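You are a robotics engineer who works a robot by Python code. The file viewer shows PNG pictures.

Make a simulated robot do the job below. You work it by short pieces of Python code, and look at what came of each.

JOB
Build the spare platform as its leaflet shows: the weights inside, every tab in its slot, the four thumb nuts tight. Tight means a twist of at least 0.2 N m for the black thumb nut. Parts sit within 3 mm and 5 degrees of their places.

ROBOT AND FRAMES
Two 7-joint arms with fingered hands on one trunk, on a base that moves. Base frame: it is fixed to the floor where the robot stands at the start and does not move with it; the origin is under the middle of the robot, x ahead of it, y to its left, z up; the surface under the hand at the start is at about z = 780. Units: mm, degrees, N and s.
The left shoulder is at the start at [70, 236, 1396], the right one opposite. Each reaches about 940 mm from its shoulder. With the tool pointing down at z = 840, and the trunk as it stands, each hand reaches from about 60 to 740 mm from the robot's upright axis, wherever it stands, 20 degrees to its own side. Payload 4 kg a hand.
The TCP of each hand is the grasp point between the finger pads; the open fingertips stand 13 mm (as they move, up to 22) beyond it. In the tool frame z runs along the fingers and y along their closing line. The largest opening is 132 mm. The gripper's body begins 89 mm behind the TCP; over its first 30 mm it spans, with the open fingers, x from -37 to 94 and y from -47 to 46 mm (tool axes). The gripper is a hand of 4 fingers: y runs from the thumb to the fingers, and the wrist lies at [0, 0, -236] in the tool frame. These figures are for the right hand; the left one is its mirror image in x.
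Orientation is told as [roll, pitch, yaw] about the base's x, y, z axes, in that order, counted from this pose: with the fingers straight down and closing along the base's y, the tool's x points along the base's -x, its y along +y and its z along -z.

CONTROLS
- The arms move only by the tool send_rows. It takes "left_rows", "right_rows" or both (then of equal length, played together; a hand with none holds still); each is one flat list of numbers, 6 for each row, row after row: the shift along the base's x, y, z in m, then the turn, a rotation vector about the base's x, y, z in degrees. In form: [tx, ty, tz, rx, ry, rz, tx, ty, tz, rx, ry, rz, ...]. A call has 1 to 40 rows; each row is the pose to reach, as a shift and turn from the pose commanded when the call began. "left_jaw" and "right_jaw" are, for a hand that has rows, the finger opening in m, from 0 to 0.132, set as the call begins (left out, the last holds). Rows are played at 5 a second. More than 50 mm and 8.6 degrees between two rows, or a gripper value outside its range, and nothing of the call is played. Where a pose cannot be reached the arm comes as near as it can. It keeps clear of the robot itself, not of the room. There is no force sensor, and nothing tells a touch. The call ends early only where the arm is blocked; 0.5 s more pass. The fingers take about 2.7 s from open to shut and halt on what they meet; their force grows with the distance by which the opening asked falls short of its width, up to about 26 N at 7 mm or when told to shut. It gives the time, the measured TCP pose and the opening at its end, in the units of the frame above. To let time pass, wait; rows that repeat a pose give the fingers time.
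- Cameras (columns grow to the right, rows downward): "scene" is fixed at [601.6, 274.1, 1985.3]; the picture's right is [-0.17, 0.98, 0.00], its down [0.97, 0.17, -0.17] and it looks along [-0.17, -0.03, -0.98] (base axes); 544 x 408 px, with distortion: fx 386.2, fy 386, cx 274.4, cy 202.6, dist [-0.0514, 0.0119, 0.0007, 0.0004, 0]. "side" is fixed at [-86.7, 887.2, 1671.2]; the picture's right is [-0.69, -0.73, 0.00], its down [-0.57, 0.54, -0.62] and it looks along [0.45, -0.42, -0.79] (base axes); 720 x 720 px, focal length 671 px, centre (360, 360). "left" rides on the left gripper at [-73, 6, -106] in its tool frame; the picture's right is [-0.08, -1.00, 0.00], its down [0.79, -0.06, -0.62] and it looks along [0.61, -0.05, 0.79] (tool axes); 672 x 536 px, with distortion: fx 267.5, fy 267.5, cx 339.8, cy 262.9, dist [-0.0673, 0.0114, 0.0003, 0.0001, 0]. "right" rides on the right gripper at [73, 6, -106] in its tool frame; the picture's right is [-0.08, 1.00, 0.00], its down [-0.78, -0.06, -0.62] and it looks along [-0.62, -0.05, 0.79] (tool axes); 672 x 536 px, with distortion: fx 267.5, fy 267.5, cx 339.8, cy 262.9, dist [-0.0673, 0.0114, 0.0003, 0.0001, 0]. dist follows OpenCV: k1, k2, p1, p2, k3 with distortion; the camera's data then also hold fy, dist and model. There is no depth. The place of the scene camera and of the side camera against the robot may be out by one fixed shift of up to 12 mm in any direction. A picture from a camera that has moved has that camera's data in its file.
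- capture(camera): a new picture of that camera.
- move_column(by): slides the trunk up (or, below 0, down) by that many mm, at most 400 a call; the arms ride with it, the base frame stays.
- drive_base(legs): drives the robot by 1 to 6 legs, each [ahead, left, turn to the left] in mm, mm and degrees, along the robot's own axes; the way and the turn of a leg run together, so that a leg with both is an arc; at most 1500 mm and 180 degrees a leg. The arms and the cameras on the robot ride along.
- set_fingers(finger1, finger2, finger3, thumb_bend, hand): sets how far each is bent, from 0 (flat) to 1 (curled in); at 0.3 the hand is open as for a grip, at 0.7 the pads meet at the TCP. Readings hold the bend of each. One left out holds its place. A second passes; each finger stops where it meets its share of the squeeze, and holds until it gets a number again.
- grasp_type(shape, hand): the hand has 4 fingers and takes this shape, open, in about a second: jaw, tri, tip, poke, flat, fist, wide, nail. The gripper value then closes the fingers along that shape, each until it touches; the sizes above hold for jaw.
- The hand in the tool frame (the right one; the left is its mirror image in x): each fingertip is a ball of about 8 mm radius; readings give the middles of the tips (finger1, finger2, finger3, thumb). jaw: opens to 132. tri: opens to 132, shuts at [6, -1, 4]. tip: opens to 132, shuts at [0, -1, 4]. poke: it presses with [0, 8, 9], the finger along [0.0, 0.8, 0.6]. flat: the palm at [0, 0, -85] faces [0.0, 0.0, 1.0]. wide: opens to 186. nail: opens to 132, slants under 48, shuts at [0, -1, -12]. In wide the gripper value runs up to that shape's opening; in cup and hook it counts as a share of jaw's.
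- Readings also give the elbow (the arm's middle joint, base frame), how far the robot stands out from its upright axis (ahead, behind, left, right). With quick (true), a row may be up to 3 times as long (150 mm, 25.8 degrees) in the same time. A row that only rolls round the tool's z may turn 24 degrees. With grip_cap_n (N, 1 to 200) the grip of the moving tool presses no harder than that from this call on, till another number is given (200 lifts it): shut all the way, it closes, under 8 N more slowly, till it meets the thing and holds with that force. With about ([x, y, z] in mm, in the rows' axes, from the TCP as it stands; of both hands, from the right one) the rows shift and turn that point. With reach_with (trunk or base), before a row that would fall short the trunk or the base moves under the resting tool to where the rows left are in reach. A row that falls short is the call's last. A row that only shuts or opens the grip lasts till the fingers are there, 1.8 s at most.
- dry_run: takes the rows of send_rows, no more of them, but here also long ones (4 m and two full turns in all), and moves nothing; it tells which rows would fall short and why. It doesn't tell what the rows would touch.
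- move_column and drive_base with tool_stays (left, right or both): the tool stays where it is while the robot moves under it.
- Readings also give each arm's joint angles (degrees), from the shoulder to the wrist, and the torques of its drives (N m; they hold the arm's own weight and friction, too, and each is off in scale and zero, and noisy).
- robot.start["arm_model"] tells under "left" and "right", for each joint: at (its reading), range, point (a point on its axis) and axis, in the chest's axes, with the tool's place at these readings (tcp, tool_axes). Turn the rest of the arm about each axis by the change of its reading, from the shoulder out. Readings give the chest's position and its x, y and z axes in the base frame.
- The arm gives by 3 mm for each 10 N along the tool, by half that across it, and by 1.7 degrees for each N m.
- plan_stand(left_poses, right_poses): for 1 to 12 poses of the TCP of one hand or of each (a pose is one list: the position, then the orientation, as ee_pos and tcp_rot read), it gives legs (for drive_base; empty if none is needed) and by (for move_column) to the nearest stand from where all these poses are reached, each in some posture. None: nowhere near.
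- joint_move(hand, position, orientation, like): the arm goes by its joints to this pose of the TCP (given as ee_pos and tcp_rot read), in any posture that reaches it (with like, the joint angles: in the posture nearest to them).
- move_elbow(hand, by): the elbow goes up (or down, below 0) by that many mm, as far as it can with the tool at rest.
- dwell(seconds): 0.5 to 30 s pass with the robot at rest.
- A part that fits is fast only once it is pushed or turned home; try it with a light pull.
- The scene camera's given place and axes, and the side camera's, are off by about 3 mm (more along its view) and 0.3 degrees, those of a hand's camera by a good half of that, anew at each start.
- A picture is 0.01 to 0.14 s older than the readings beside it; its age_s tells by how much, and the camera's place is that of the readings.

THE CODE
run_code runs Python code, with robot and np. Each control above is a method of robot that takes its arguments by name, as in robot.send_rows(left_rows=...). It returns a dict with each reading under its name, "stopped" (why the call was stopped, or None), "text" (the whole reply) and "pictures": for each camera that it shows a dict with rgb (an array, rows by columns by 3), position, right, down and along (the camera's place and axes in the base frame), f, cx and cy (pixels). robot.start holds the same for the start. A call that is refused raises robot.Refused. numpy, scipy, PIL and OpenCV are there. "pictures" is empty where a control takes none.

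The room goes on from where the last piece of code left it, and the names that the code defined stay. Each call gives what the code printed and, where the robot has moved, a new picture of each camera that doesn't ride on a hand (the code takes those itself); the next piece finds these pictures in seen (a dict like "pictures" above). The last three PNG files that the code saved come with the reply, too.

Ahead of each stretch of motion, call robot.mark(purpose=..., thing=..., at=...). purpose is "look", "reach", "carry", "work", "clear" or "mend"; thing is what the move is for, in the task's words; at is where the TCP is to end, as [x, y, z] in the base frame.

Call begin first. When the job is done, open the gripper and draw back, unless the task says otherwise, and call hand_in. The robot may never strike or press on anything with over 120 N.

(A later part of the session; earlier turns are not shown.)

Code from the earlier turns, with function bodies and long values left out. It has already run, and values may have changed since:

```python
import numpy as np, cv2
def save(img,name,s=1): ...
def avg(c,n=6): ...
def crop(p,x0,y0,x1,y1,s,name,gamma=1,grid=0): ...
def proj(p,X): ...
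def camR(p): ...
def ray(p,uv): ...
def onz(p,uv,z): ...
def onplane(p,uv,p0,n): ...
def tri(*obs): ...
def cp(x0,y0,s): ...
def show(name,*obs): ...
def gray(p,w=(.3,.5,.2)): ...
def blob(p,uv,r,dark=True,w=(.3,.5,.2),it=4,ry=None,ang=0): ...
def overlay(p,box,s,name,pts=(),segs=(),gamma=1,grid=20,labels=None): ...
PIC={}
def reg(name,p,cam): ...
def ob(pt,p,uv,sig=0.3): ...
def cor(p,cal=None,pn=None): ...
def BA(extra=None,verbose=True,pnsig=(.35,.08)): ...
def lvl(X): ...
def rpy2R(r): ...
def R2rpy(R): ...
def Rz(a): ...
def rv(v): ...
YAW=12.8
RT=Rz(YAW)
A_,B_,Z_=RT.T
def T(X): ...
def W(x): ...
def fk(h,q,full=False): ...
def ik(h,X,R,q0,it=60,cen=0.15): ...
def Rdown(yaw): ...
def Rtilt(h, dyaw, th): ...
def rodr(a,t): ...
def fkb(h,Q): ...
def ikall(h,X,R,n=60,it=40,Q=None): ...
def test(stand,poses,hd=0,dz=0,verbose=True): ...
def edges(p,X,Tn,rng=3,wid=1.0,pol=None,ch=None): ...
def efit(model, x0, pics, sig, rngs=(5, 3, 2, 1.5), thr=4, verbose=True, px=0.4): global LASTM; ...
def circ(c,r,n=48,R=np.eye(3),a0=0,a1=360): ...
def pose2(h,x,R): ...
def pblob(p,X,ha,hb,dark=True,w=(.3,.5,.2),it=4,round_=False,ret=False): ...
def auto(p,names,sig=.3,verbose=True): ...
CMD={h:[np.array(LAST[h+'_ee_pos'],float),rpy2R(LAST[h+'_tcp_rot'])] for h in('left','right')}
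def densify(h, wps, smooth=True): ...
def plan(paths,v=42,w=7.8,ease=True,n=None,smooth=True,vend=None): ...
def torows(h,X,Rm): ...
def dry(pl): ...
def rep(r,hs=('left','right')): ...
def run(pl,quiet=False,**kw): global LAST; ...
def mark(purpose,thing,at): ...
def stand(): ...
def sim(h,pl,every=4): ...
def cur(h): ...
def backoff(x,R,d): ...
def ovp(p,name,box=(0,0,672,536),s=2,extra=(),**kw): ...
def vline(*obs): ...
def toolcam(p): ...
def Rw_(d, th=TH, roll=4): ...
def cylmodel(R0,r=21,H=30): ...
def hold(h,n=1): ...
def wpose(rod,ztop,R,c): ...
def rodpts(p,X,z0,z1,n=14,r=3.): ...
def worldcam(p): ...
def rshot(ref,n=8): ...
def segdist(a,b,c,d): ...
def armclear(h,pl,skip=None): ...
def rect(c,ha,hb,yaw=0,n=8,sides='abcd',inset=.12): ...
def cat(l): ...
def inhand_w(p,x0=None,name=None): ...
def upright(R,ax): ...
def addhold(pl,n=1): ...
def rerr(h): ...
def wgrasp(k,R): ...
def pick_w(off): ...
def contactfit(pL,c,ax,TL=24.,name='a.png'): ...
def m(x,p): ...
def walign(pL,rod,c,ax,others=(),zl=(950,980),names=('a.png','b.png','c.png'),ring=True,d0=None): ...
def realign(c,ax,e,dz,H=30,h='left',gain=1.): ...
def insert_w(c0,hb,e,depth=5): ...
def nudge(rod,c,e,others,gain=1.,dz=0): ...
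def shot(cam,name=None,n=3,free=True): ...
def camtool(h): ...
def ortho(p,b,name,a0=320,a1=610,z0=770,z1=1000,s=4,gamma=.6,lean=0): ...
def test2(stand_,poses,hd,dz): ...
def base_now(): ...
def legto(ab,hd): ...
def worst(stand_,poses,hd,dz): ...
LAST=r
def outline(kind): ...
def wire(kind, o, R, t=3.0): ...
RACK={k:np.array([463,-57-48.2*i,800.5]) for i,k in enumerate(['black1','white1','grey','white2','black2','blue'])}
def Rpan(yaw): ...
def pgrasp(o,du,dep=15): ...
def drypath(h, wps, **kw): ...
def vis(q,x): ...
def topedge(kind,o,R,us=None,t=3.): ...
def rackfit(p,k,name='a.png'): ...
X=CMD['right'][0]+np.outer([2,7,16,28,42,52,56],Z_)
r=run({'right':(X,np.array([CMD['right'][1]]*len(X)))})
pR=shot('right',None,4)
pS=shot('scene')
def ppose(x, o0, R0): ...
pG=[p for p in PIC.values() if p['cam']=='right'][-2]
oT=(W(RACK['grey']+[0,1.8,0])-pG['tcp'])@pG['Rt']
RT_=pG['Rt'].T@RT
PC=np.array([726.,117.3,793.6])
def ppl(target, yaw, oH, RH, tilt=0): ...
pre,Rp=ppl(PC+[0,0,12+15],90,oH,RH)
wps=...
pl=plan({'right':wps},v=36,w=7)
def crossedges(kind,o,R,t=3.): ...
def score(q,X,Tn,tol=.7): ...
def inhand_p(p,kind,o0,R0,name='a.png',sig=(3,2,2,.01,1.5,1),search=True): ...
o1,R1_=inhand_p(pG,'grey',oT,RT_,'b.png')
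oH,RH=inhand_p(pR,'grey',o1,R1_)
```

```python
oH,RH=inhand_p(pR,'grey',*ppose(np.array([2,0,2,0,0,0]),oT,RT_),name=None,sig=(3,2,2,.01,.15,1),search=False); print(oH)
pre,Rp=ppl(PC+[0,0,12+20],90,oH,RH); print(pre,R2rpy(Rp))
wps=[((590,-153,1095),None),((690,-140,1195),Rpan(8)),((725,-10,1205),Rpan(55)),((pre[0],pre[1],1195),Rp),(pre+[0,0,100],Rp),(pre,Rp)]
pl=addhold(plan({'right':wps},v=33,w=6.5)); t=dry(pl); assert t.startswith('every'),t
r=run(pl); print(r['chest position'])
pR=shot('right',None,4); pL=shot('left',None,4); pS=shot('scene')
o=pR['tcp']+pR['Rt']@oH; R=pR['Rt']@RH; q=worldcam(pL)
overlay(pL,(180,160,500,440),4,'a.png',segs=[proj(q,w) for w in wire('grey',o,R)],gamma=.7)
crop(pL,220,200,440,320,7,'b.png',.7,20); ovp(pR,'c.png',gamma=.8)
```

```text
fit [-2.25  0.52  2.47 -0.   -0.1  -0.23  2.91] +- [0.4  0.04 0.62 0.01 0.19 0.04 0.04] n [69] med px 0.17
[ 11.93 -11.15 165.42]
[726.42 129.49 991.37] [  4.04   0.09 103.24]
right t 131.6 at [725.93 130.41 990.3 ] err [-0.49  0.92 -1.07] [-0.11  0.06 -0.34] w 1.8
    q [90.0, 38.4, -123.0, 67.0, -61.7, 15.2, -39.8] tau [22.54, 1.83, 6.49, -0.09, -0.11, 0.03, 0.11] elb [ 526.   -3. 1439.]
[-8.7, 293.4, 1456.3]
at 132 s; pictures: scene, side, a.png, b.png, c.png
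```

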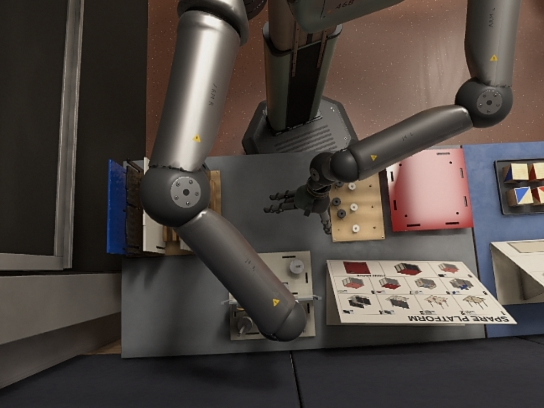

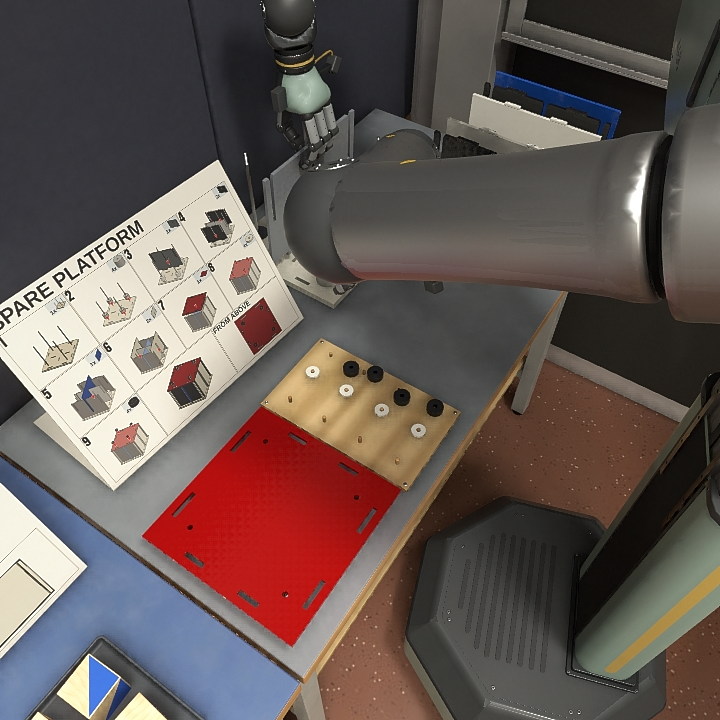

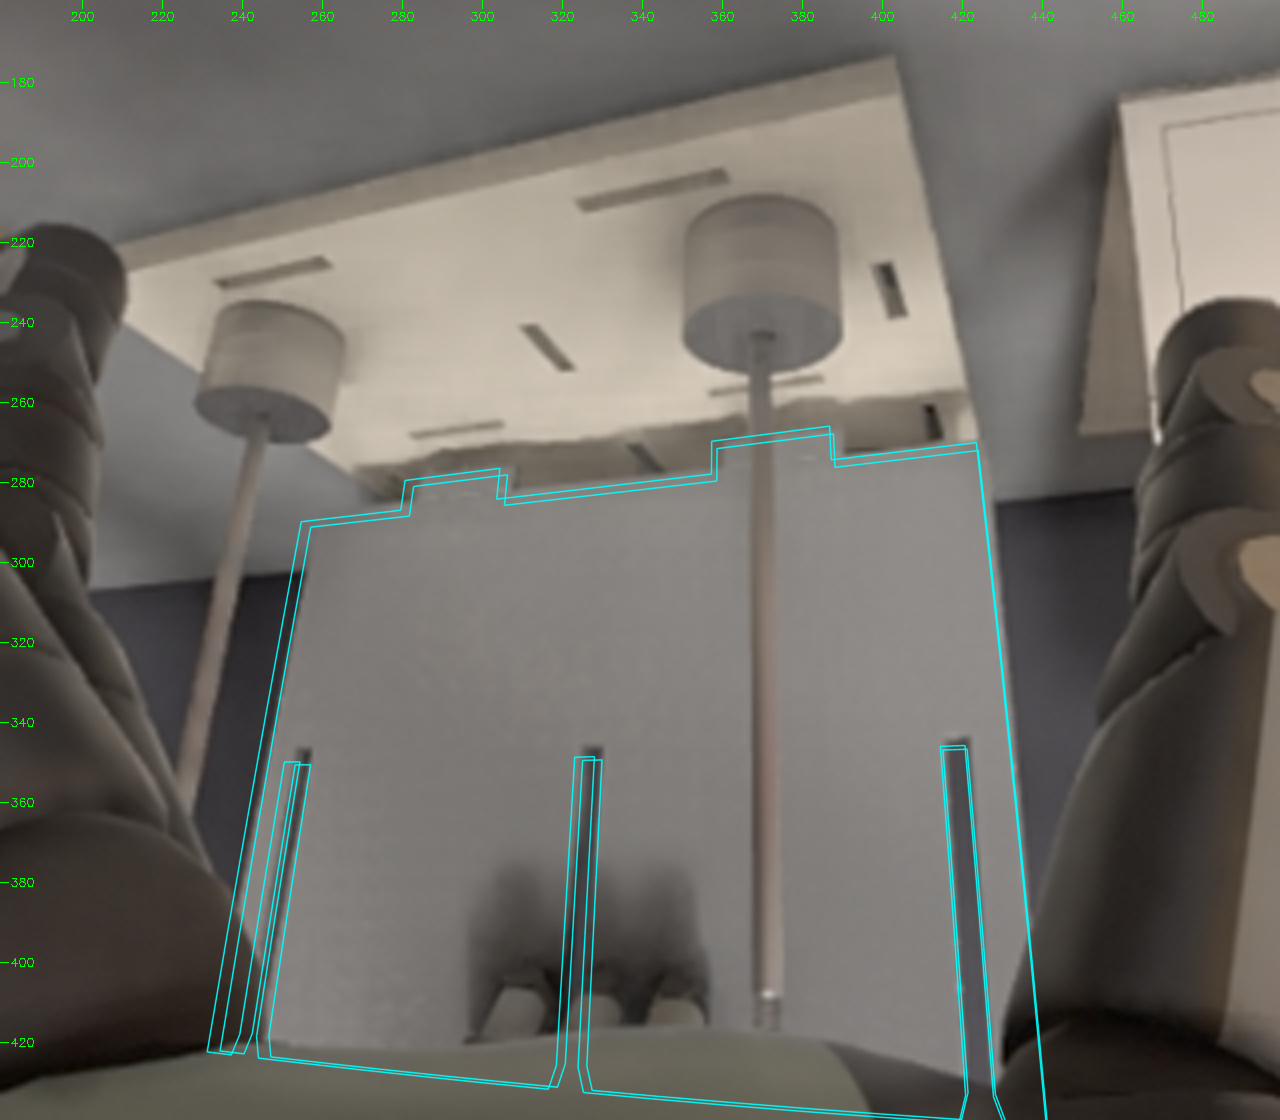

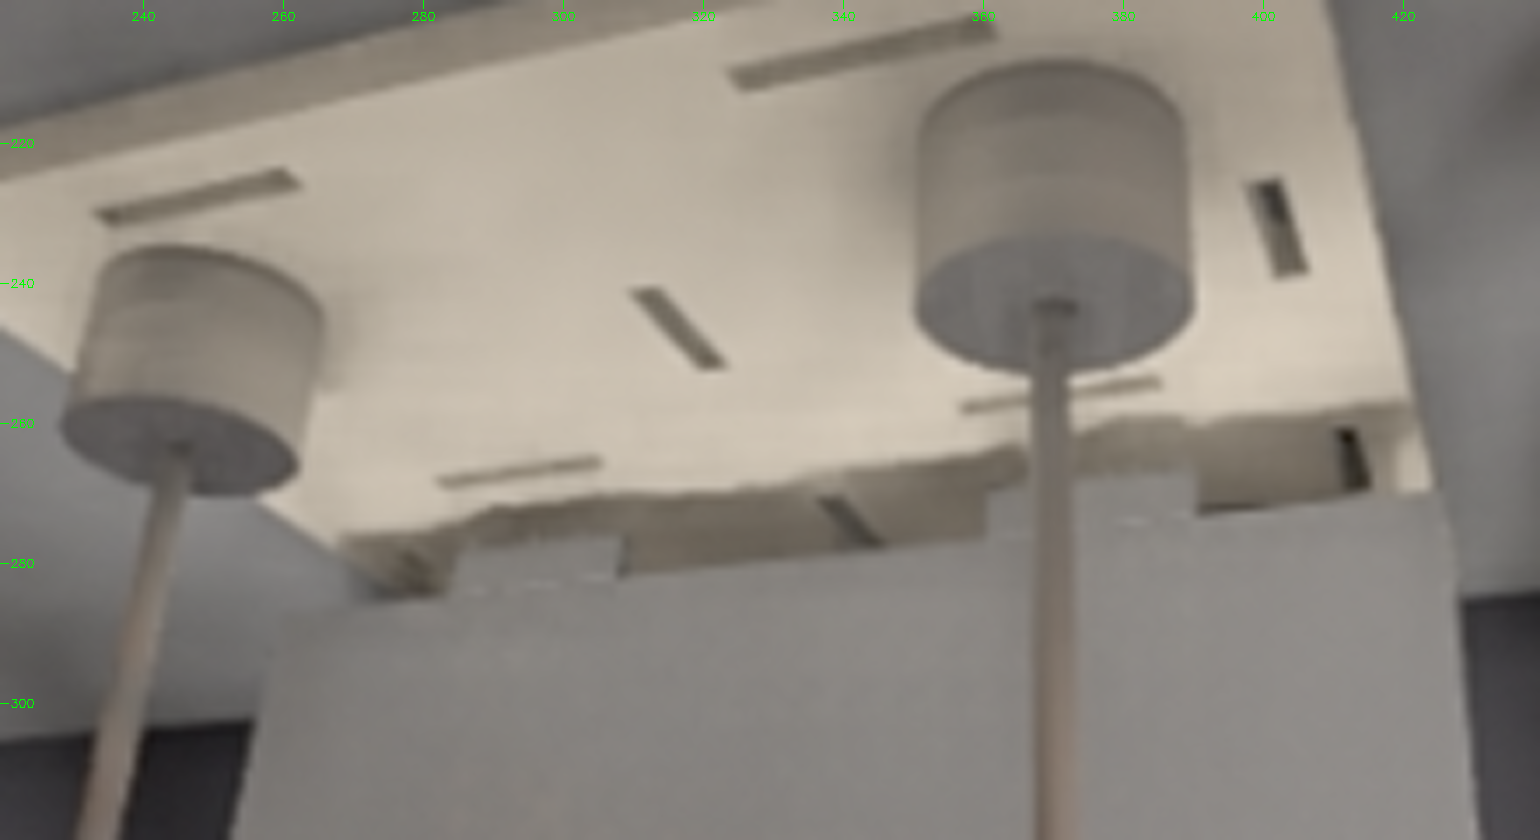

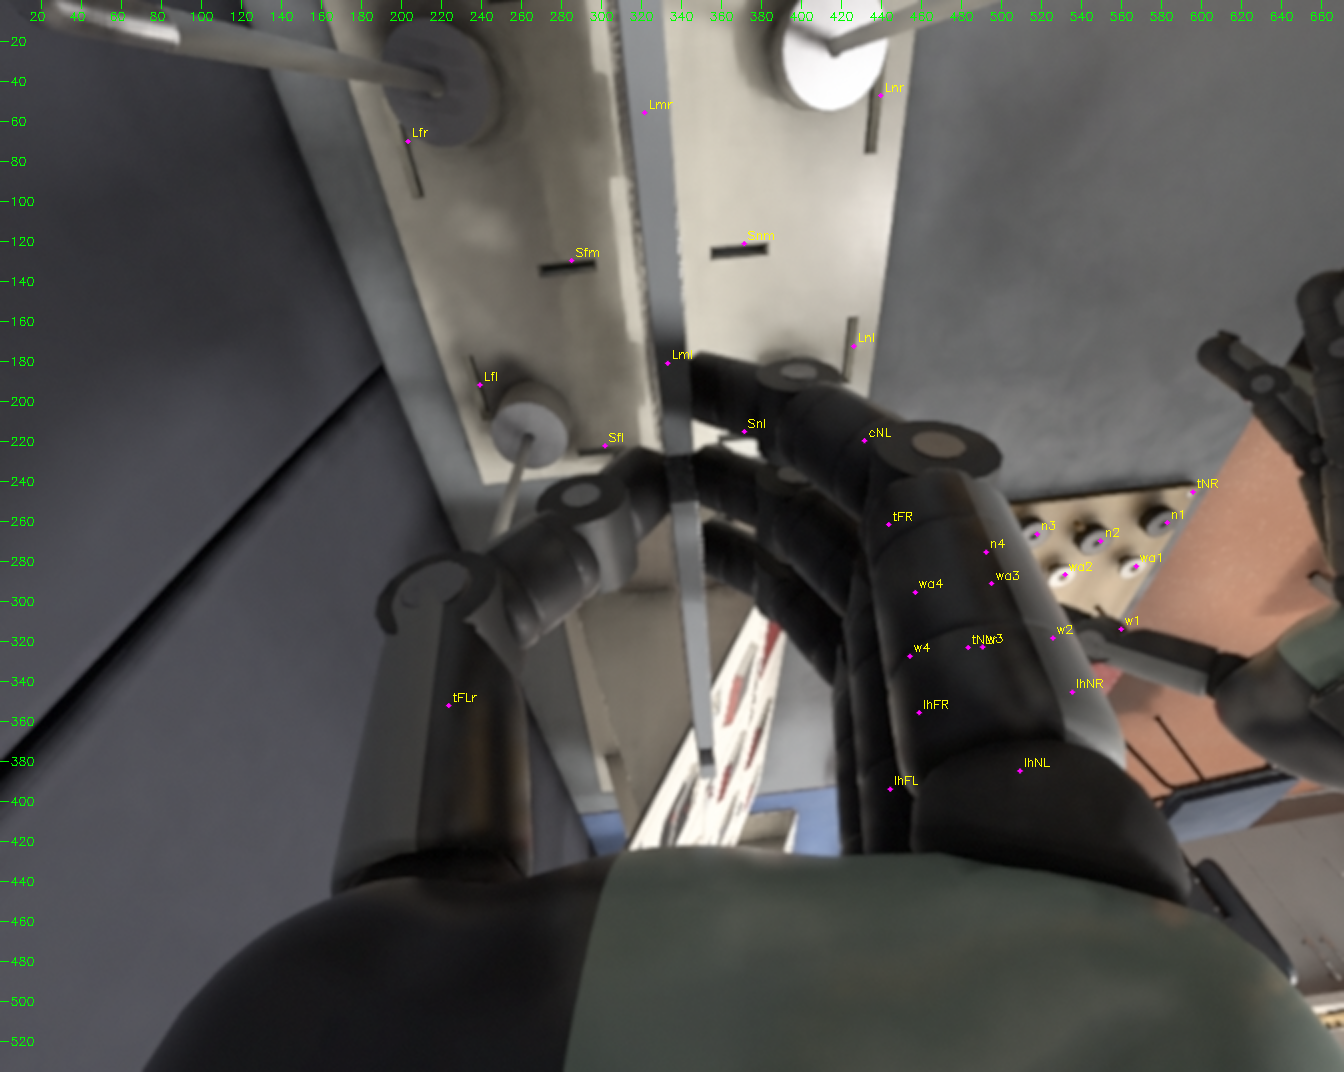

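```python
SLOTS={'Lnr':(-110,-60),'Lnl':(-110,60),'Lmr':(0,-60),'Lml':(0,60),'Lfr':(110,-60),'Lfl':(110,60),'Snr':(-45,-110),'Snm':(-45,0),'Snl':(-45,110),'Sfr':(45,-110),'Sfm':(45,0),'Sfl':(45,110)}
PYAW=-0.05
def platemodel(C=None,yaw=None,bias=0.):
    C=W(PC if C is None else C); yaw=PYAW if yaw is None else yaw; R=RT@Rz(yaw); l=[]
    for k,(a,b) in SLOTS.items():
        ha,hb=(3.3-bias,20.5-bias) if k[0]=='L' else (15.5-bias,3.3-bias)
        l.append(rect(C+R@[a,b,0],ha,hb,yaw,6,'ac' if k[0]=='L' else 'bd',.15)); l.append(rect(C+R@[a,b,0],ha,hb,yaw,2,'bd' if k[0]=='L' else 'ac',.7))
    l.append(rect(C,125+bias,125+bias,yaw,14,inset=.04))
    return cat(l)
def handcaps(h,r=None):
    r=LAST if r is None else r; X=np.array(r[h+'_ee_pos']); R=rpy2R(r[h+'_tcp_rot']); caps=[]; sx=-1 if h=='left' else 1
    for i,t in enumerate(np.array(r[h+'_fingertips'])):
        if i<3:
            ys=[7,17,38,74,103]; dj=[t[0],np.interp(t[1],ys,[24,33.5,51,76,90]),np.interp(t[1],ys,[-12,-15,-11,-15,-26.5])]; mj=[t[0],np.interp(t[1],ys,[41,45.6,55.5,65,68]),np.interp(t[1],ys,[-41,-43.5,-43,-46,-51])]; bs=[t[0],32,-85]
        else:
            ys=[10,21,40,76]; dj=[0,-np.interp(-t[1],ys,[21,30,47,75]),np.interp(-t[1],ys,[-14,-16,-12,-15])]; mj=[0,-np.interp(-t[1],ys,[46,51,62,72]),-43]; bs=[0,-36,-88]
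        P=[X+R@np.array(v) for v in(t,dj,mj,bs)]; caps+=[(P[0],P[1],11),(P[1],P[2],14),(P[2],P[3],15)]
    return caps
def hidden(q,X,caps=(),panels=(),cyl=True,own=True):
    C=q['position']; D=X-C; Ln=np.linalg.norm(D,axis=1); d=D/Ln[:,None]; hid=np.zeros(len(X),bool)
    caps=list(caps)
    if cyl:
        Rp_=RT@Rz(PYAW)
        for a in(-80,80):
            for b in(-80,80):
                c=W(PC)+Rp_@[a,b,0]; caps.append((c+[0,0,30],c+[0,0,205],5.5))
                for z in(1,8,15,23,31.5):
                    t=(c[2]+z-C[2])/d[:,2]; P=C+d*t[:,None]; hid|=(t>0)&(t<Ln-.5)&(np.linalg.norm(P[:,:2]-c[:2],axis=1)<24)
    for a,b,r in caps:
        for s in np.linspace(0,1,max(2,int(np.linalg.norm(b-a)/r*2.5))):
            P=a+(b-a)*s-C; t=d@P; hid|=(t>0)&(t<Ln)&(np.linalg.norm(P-d*t[:,None],axis=1)<r)
    for o,R in panels:
        c=(C-o)@R; e=d@R; lo=np.array([-127,-5,-13.]); hi=np.array([127,5,187.])
        t1=(lo-c)/e; t2=(hi-c)/e; tn=np.minimum(t1,t2).max(1); tf=np.maximum(t1,t2).min(1); hid|=(tn<tf)&(tn<Ln-1)&(tf>0)
    uv=proj(q,X); hid|=(d@q['along']<.45)
    if own and q['cam'] in('left','right'): hid|=(uv[:,1]>405)|((uv[:,1]>355)&((uv[:,0]<255) if q['cam']=='left' else (uv[:,0]>430)))
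    return hid
def movecam(q,x,about):
    # small rigid move of a camera: shift x[:3] (table axes), turn x[3:6] about the camera
    q2=dict(q); R=rv(W(x[3:6])); q2['position']=q['position']+W(x[:3]); q2['right'],q2['down'],q2['along']=camR(q)@R.T; return q2
def asmoved(X,Tn,q,x):
    R=rv(W(x[3:6])); return (X-q['position']-W(x[:3]))@R+q['position'],Tn@R
def platecam(p,panels=(),name=None,sig=(1.2,.15),r=None,rngs=(6,4,2,1.5)):
    q=worldcam(p) if p['cam'] in('left','right') else cor(p)
    X,Tn=platemodel(); ok=~hidden(q,X,handcaps('left',r)+handcaps('right',r),panels)
    def m(x,p_):
        X,Tn=platemodel(bias=x[6]); return asmoved(X[ok],Tn[ok],q,x)
    x=efit(m,np.zeros(7),[q],[sig[0]]*3+[sig[1]]*3+[.3],rngs=rngs,thr=3)
    q2=movecam(q,x,None)
    if name:
        uv=proj(q2,X[ok]); lo=np.clip(uv.min(0)-15,0,None).astype(int); hi=np.minimum(uv.max(0)+15,[672,536]).astype(int)
        overlay(p,(*lo,*hi),int(min(6,1400/(hi-lo).max())),name,pts=uv,gamma=.7)
    return q2,x
qL,xL=platecam(pL,[(o,R)],'a.png'); qR,xR=platecam(pR,[(o,R)],'b.png',sig=(3,.5))
print(T(pR['tcp0']),T(pR['position']-pR['Rt']@camtool('right')[0]),pR['age_s'])
```

```text
fit [-1.25 -0.44 -0.13 -0.03 -0.16  0.11  0.19] +- [0.38 0.54 0.55 0.07 0.09 0.08 0.07] n [120] med px 0.1
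fit [-0.18 -2.14 -0.13  0.14  0.12 -0.05  0.32] +- [1.11 0.77 0.25 0.14 0.18 0.06 0.06] n [97] med px 0.12
[725.93 130.41 990.3 ] [729.38 132.47 989.86] 0.018
at 132 s; pictures: a.png, b.png
```

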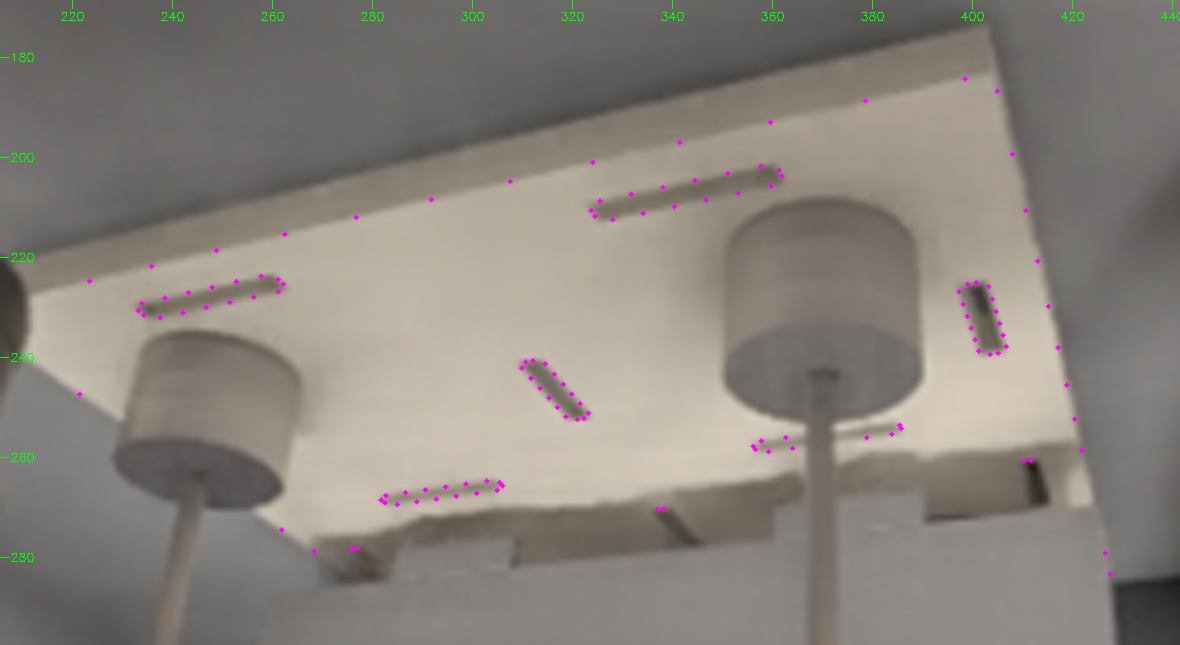

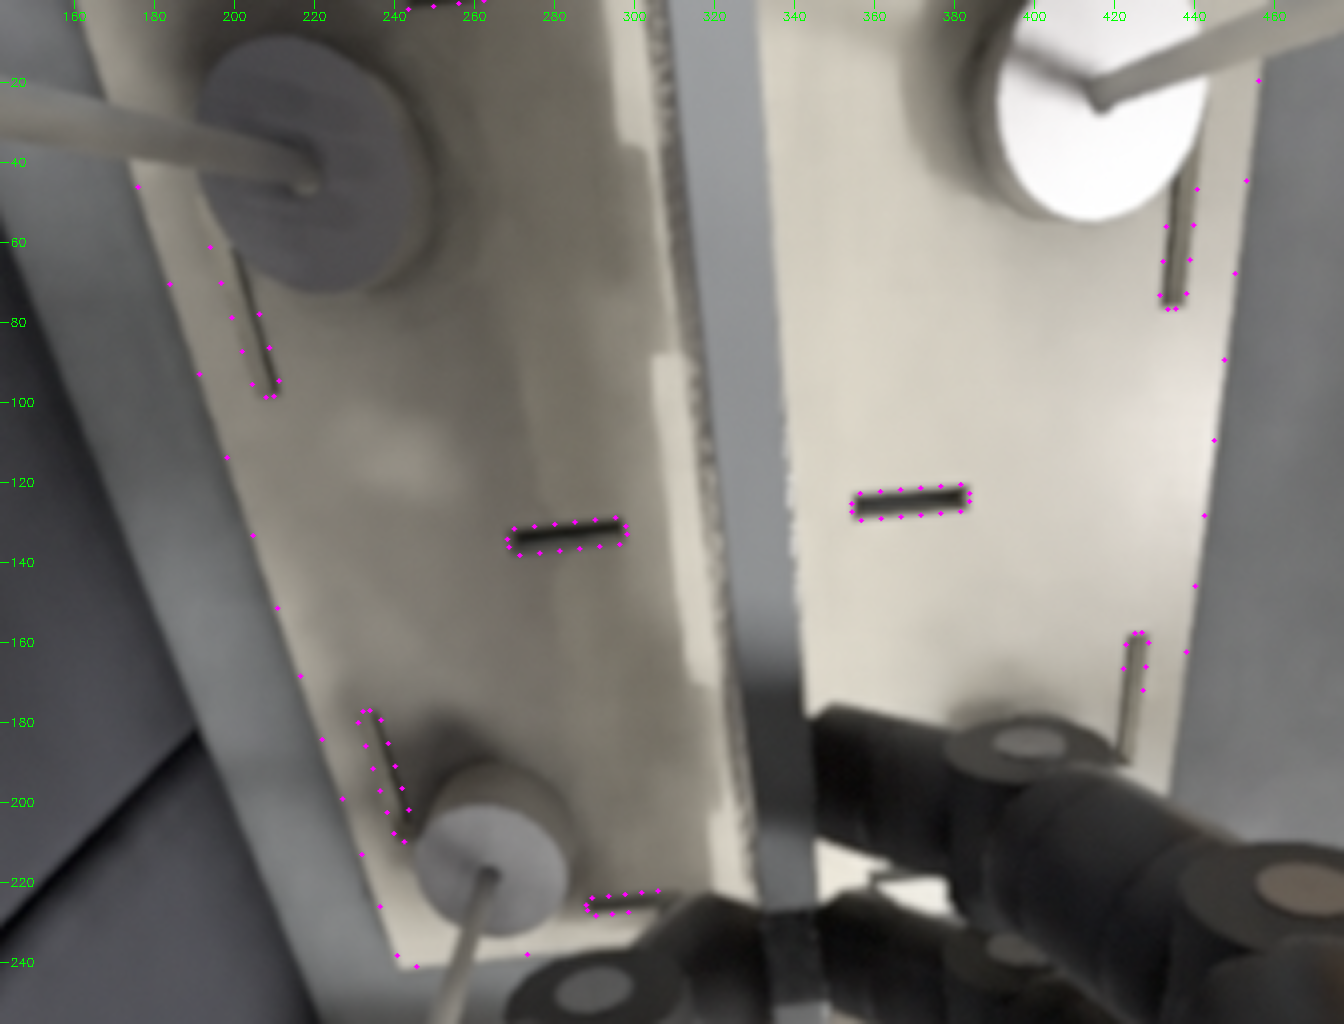

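```python
import inspect
pL=shot('left','gL1',n=6); pR=shot('right','gR1',n=6); pS=shot('side','gS1',n=4); pC=shot('scene','gC1',n=4)
crop(pL,0,0,672,536,2,'a.png',.7); crop(pR,0,0,672,536,2,'b.png',.7); crop(pS,0,0,720,720,2,'c.png',.8)
print(cur('left'),cur('right'),oH,RH)
```

```text
[519.65 215.02 903.2 ] [726.42 129.49 991.37] [ 11.93 -11.15 165.42] [[-1.   -0.01  0.  ]
 [-0.01  1.    0.07]
 [-0.    0.07 -1.  ]]
at 132 s; pictures: a.png, b.png, c.png
```

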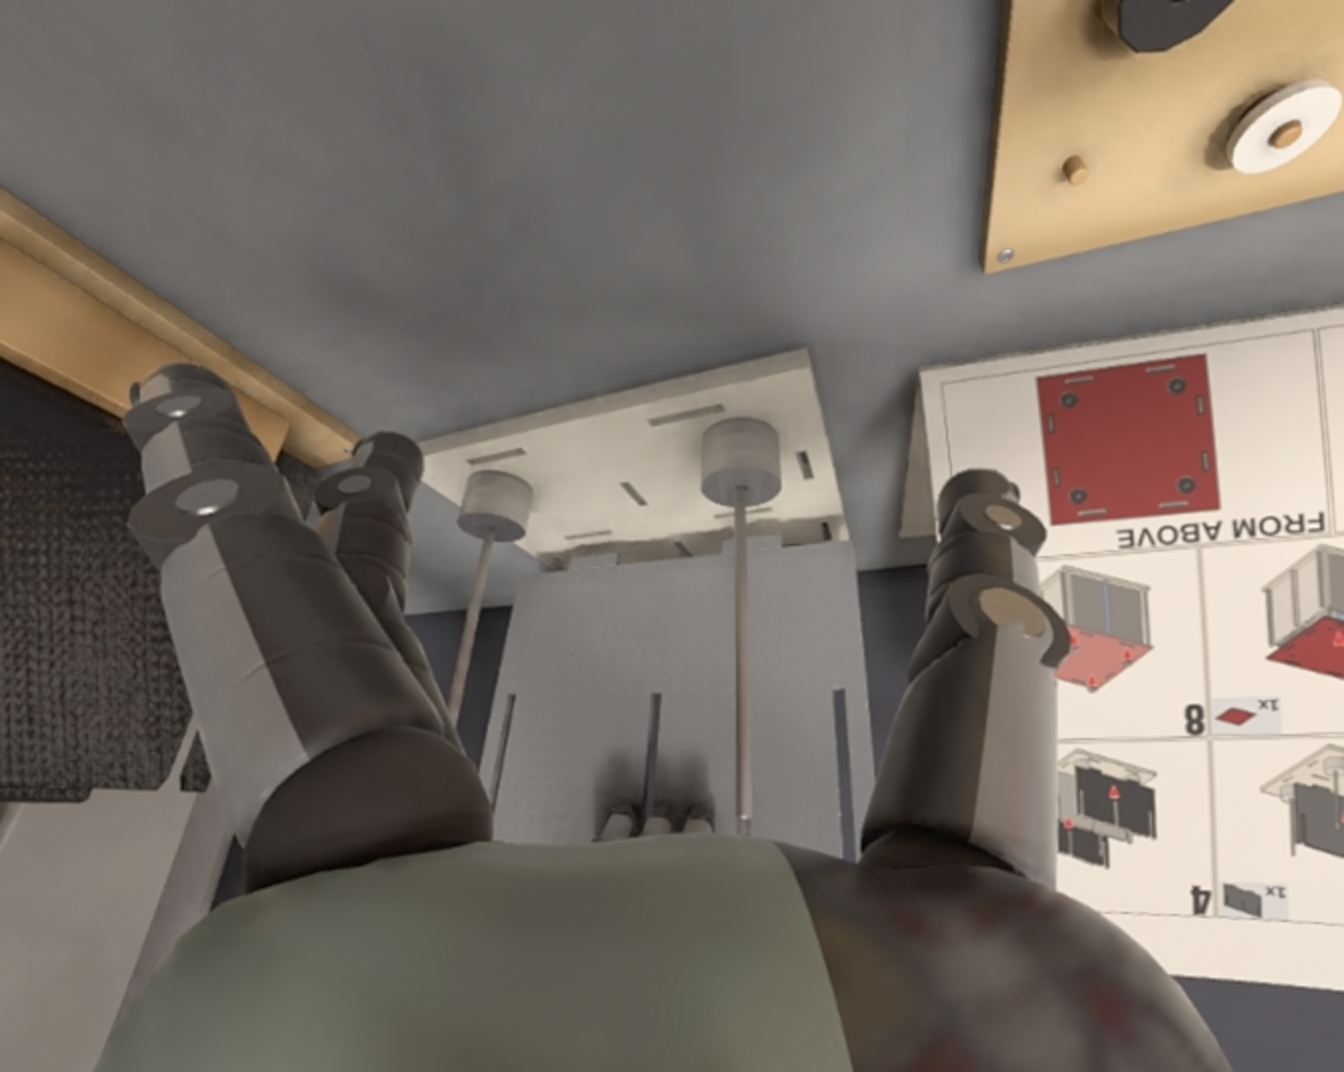

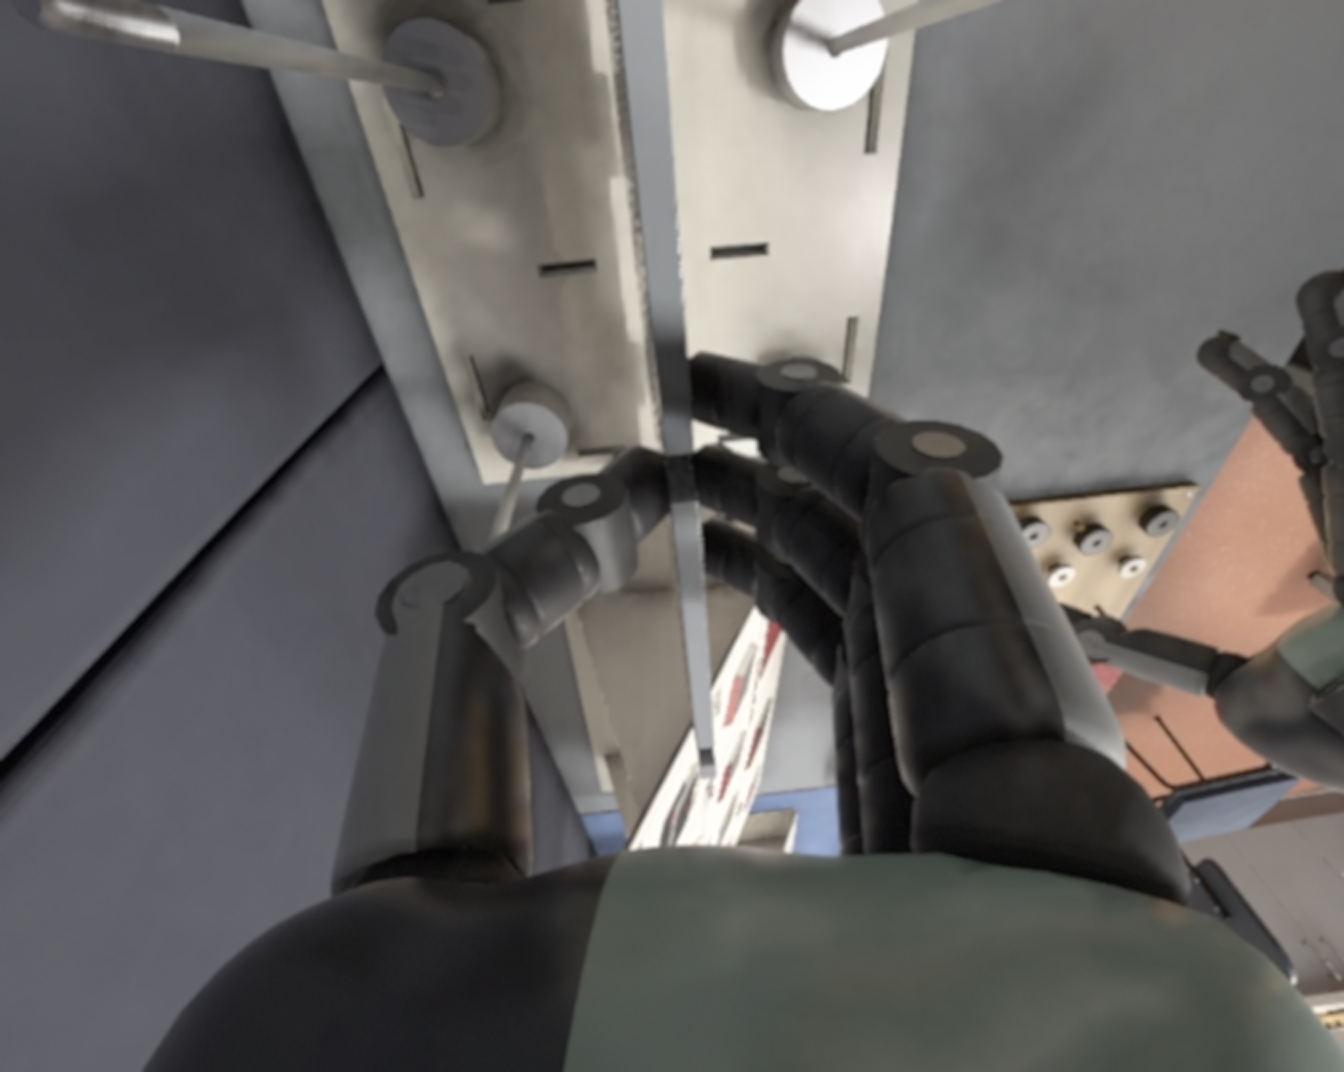

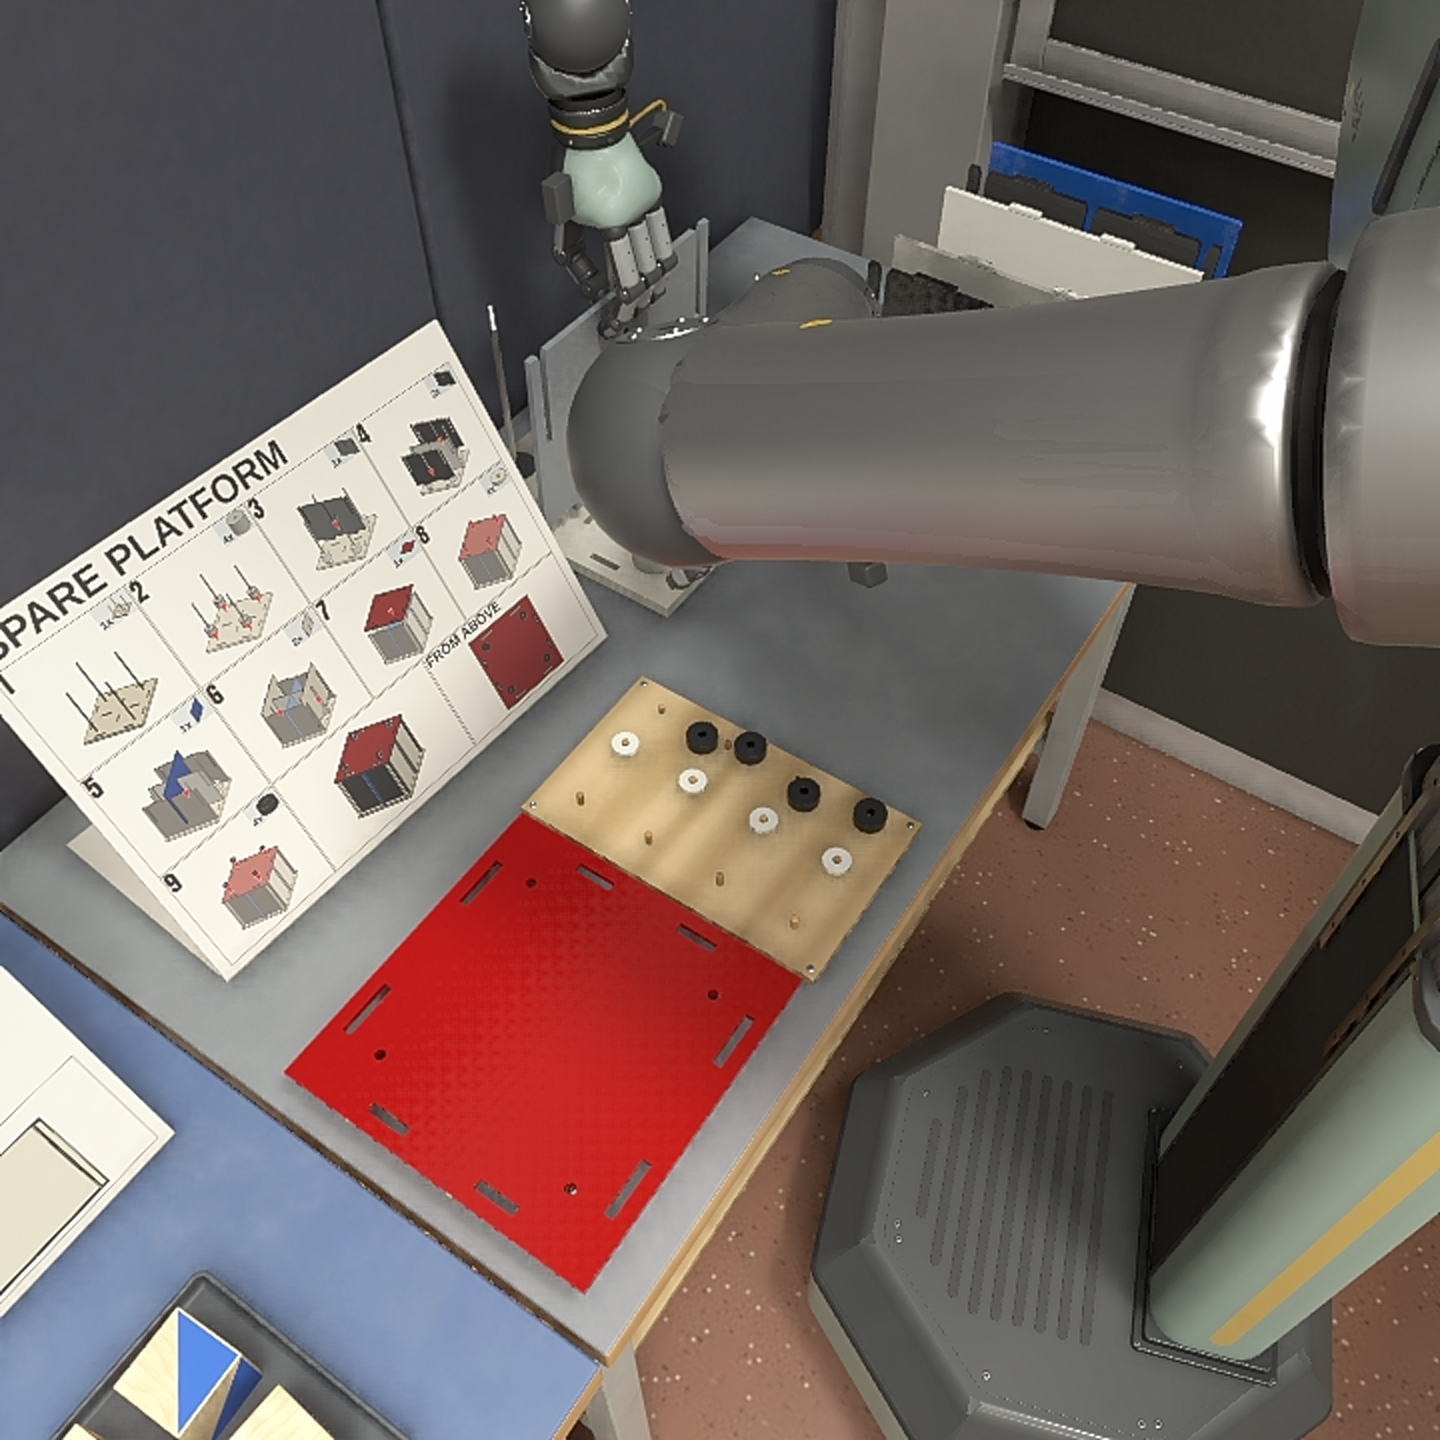

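```python
def heldpose(h='right',oH_=None,RH_=None):
    oH_=oH if oH_ is None else oH_; RH_=RH if RH_ is None else RH_
    X,Rm=CMD[h]; return X+Rm@oH_,Rm@RH_
o,R=heldpose(); print(T(o),T(R.T))
qL,xL=platecam(pL,[(o,R)],None); qR,xR=platecam(pR,[(o,R)],None)
print(T(qL['position']),T(qR['position']))
overlay(pL,(235,240,445,425),6,'a.png',segs=[proj(qL,w) for w in wire('grey',o,R)],gamma=.7)
crop(pL,235,240,445,425,6,'b.png',.7,20)
crop(pR,280,0,400,240,6,'c.png',.7,20)
```

```text
[726.  117.3 825.6] [[ 0.  1. -0.]
 [-1.  0.  0.]
 [-0.  0.  1.]]
fit [-1.26 -0.47 -0.11 -0.03 -0.15  0.12  0.2 ] +- [0.38 0.52 0.54 0.07 0.08 0.08 0.07] n [127] med px 0.09
fit [-0.45 -1.58 -0.02  0.04  0.07 -0.04  0.33] +- [0.68 0.58 0.23 0.11 0.11 0.05 0.06] n [98] med px 0.12
[414.07 259.27 967.45] [ 729.76   59.5  1095.49]
at 132 s; pictures: a.png, b.png, c.png
```

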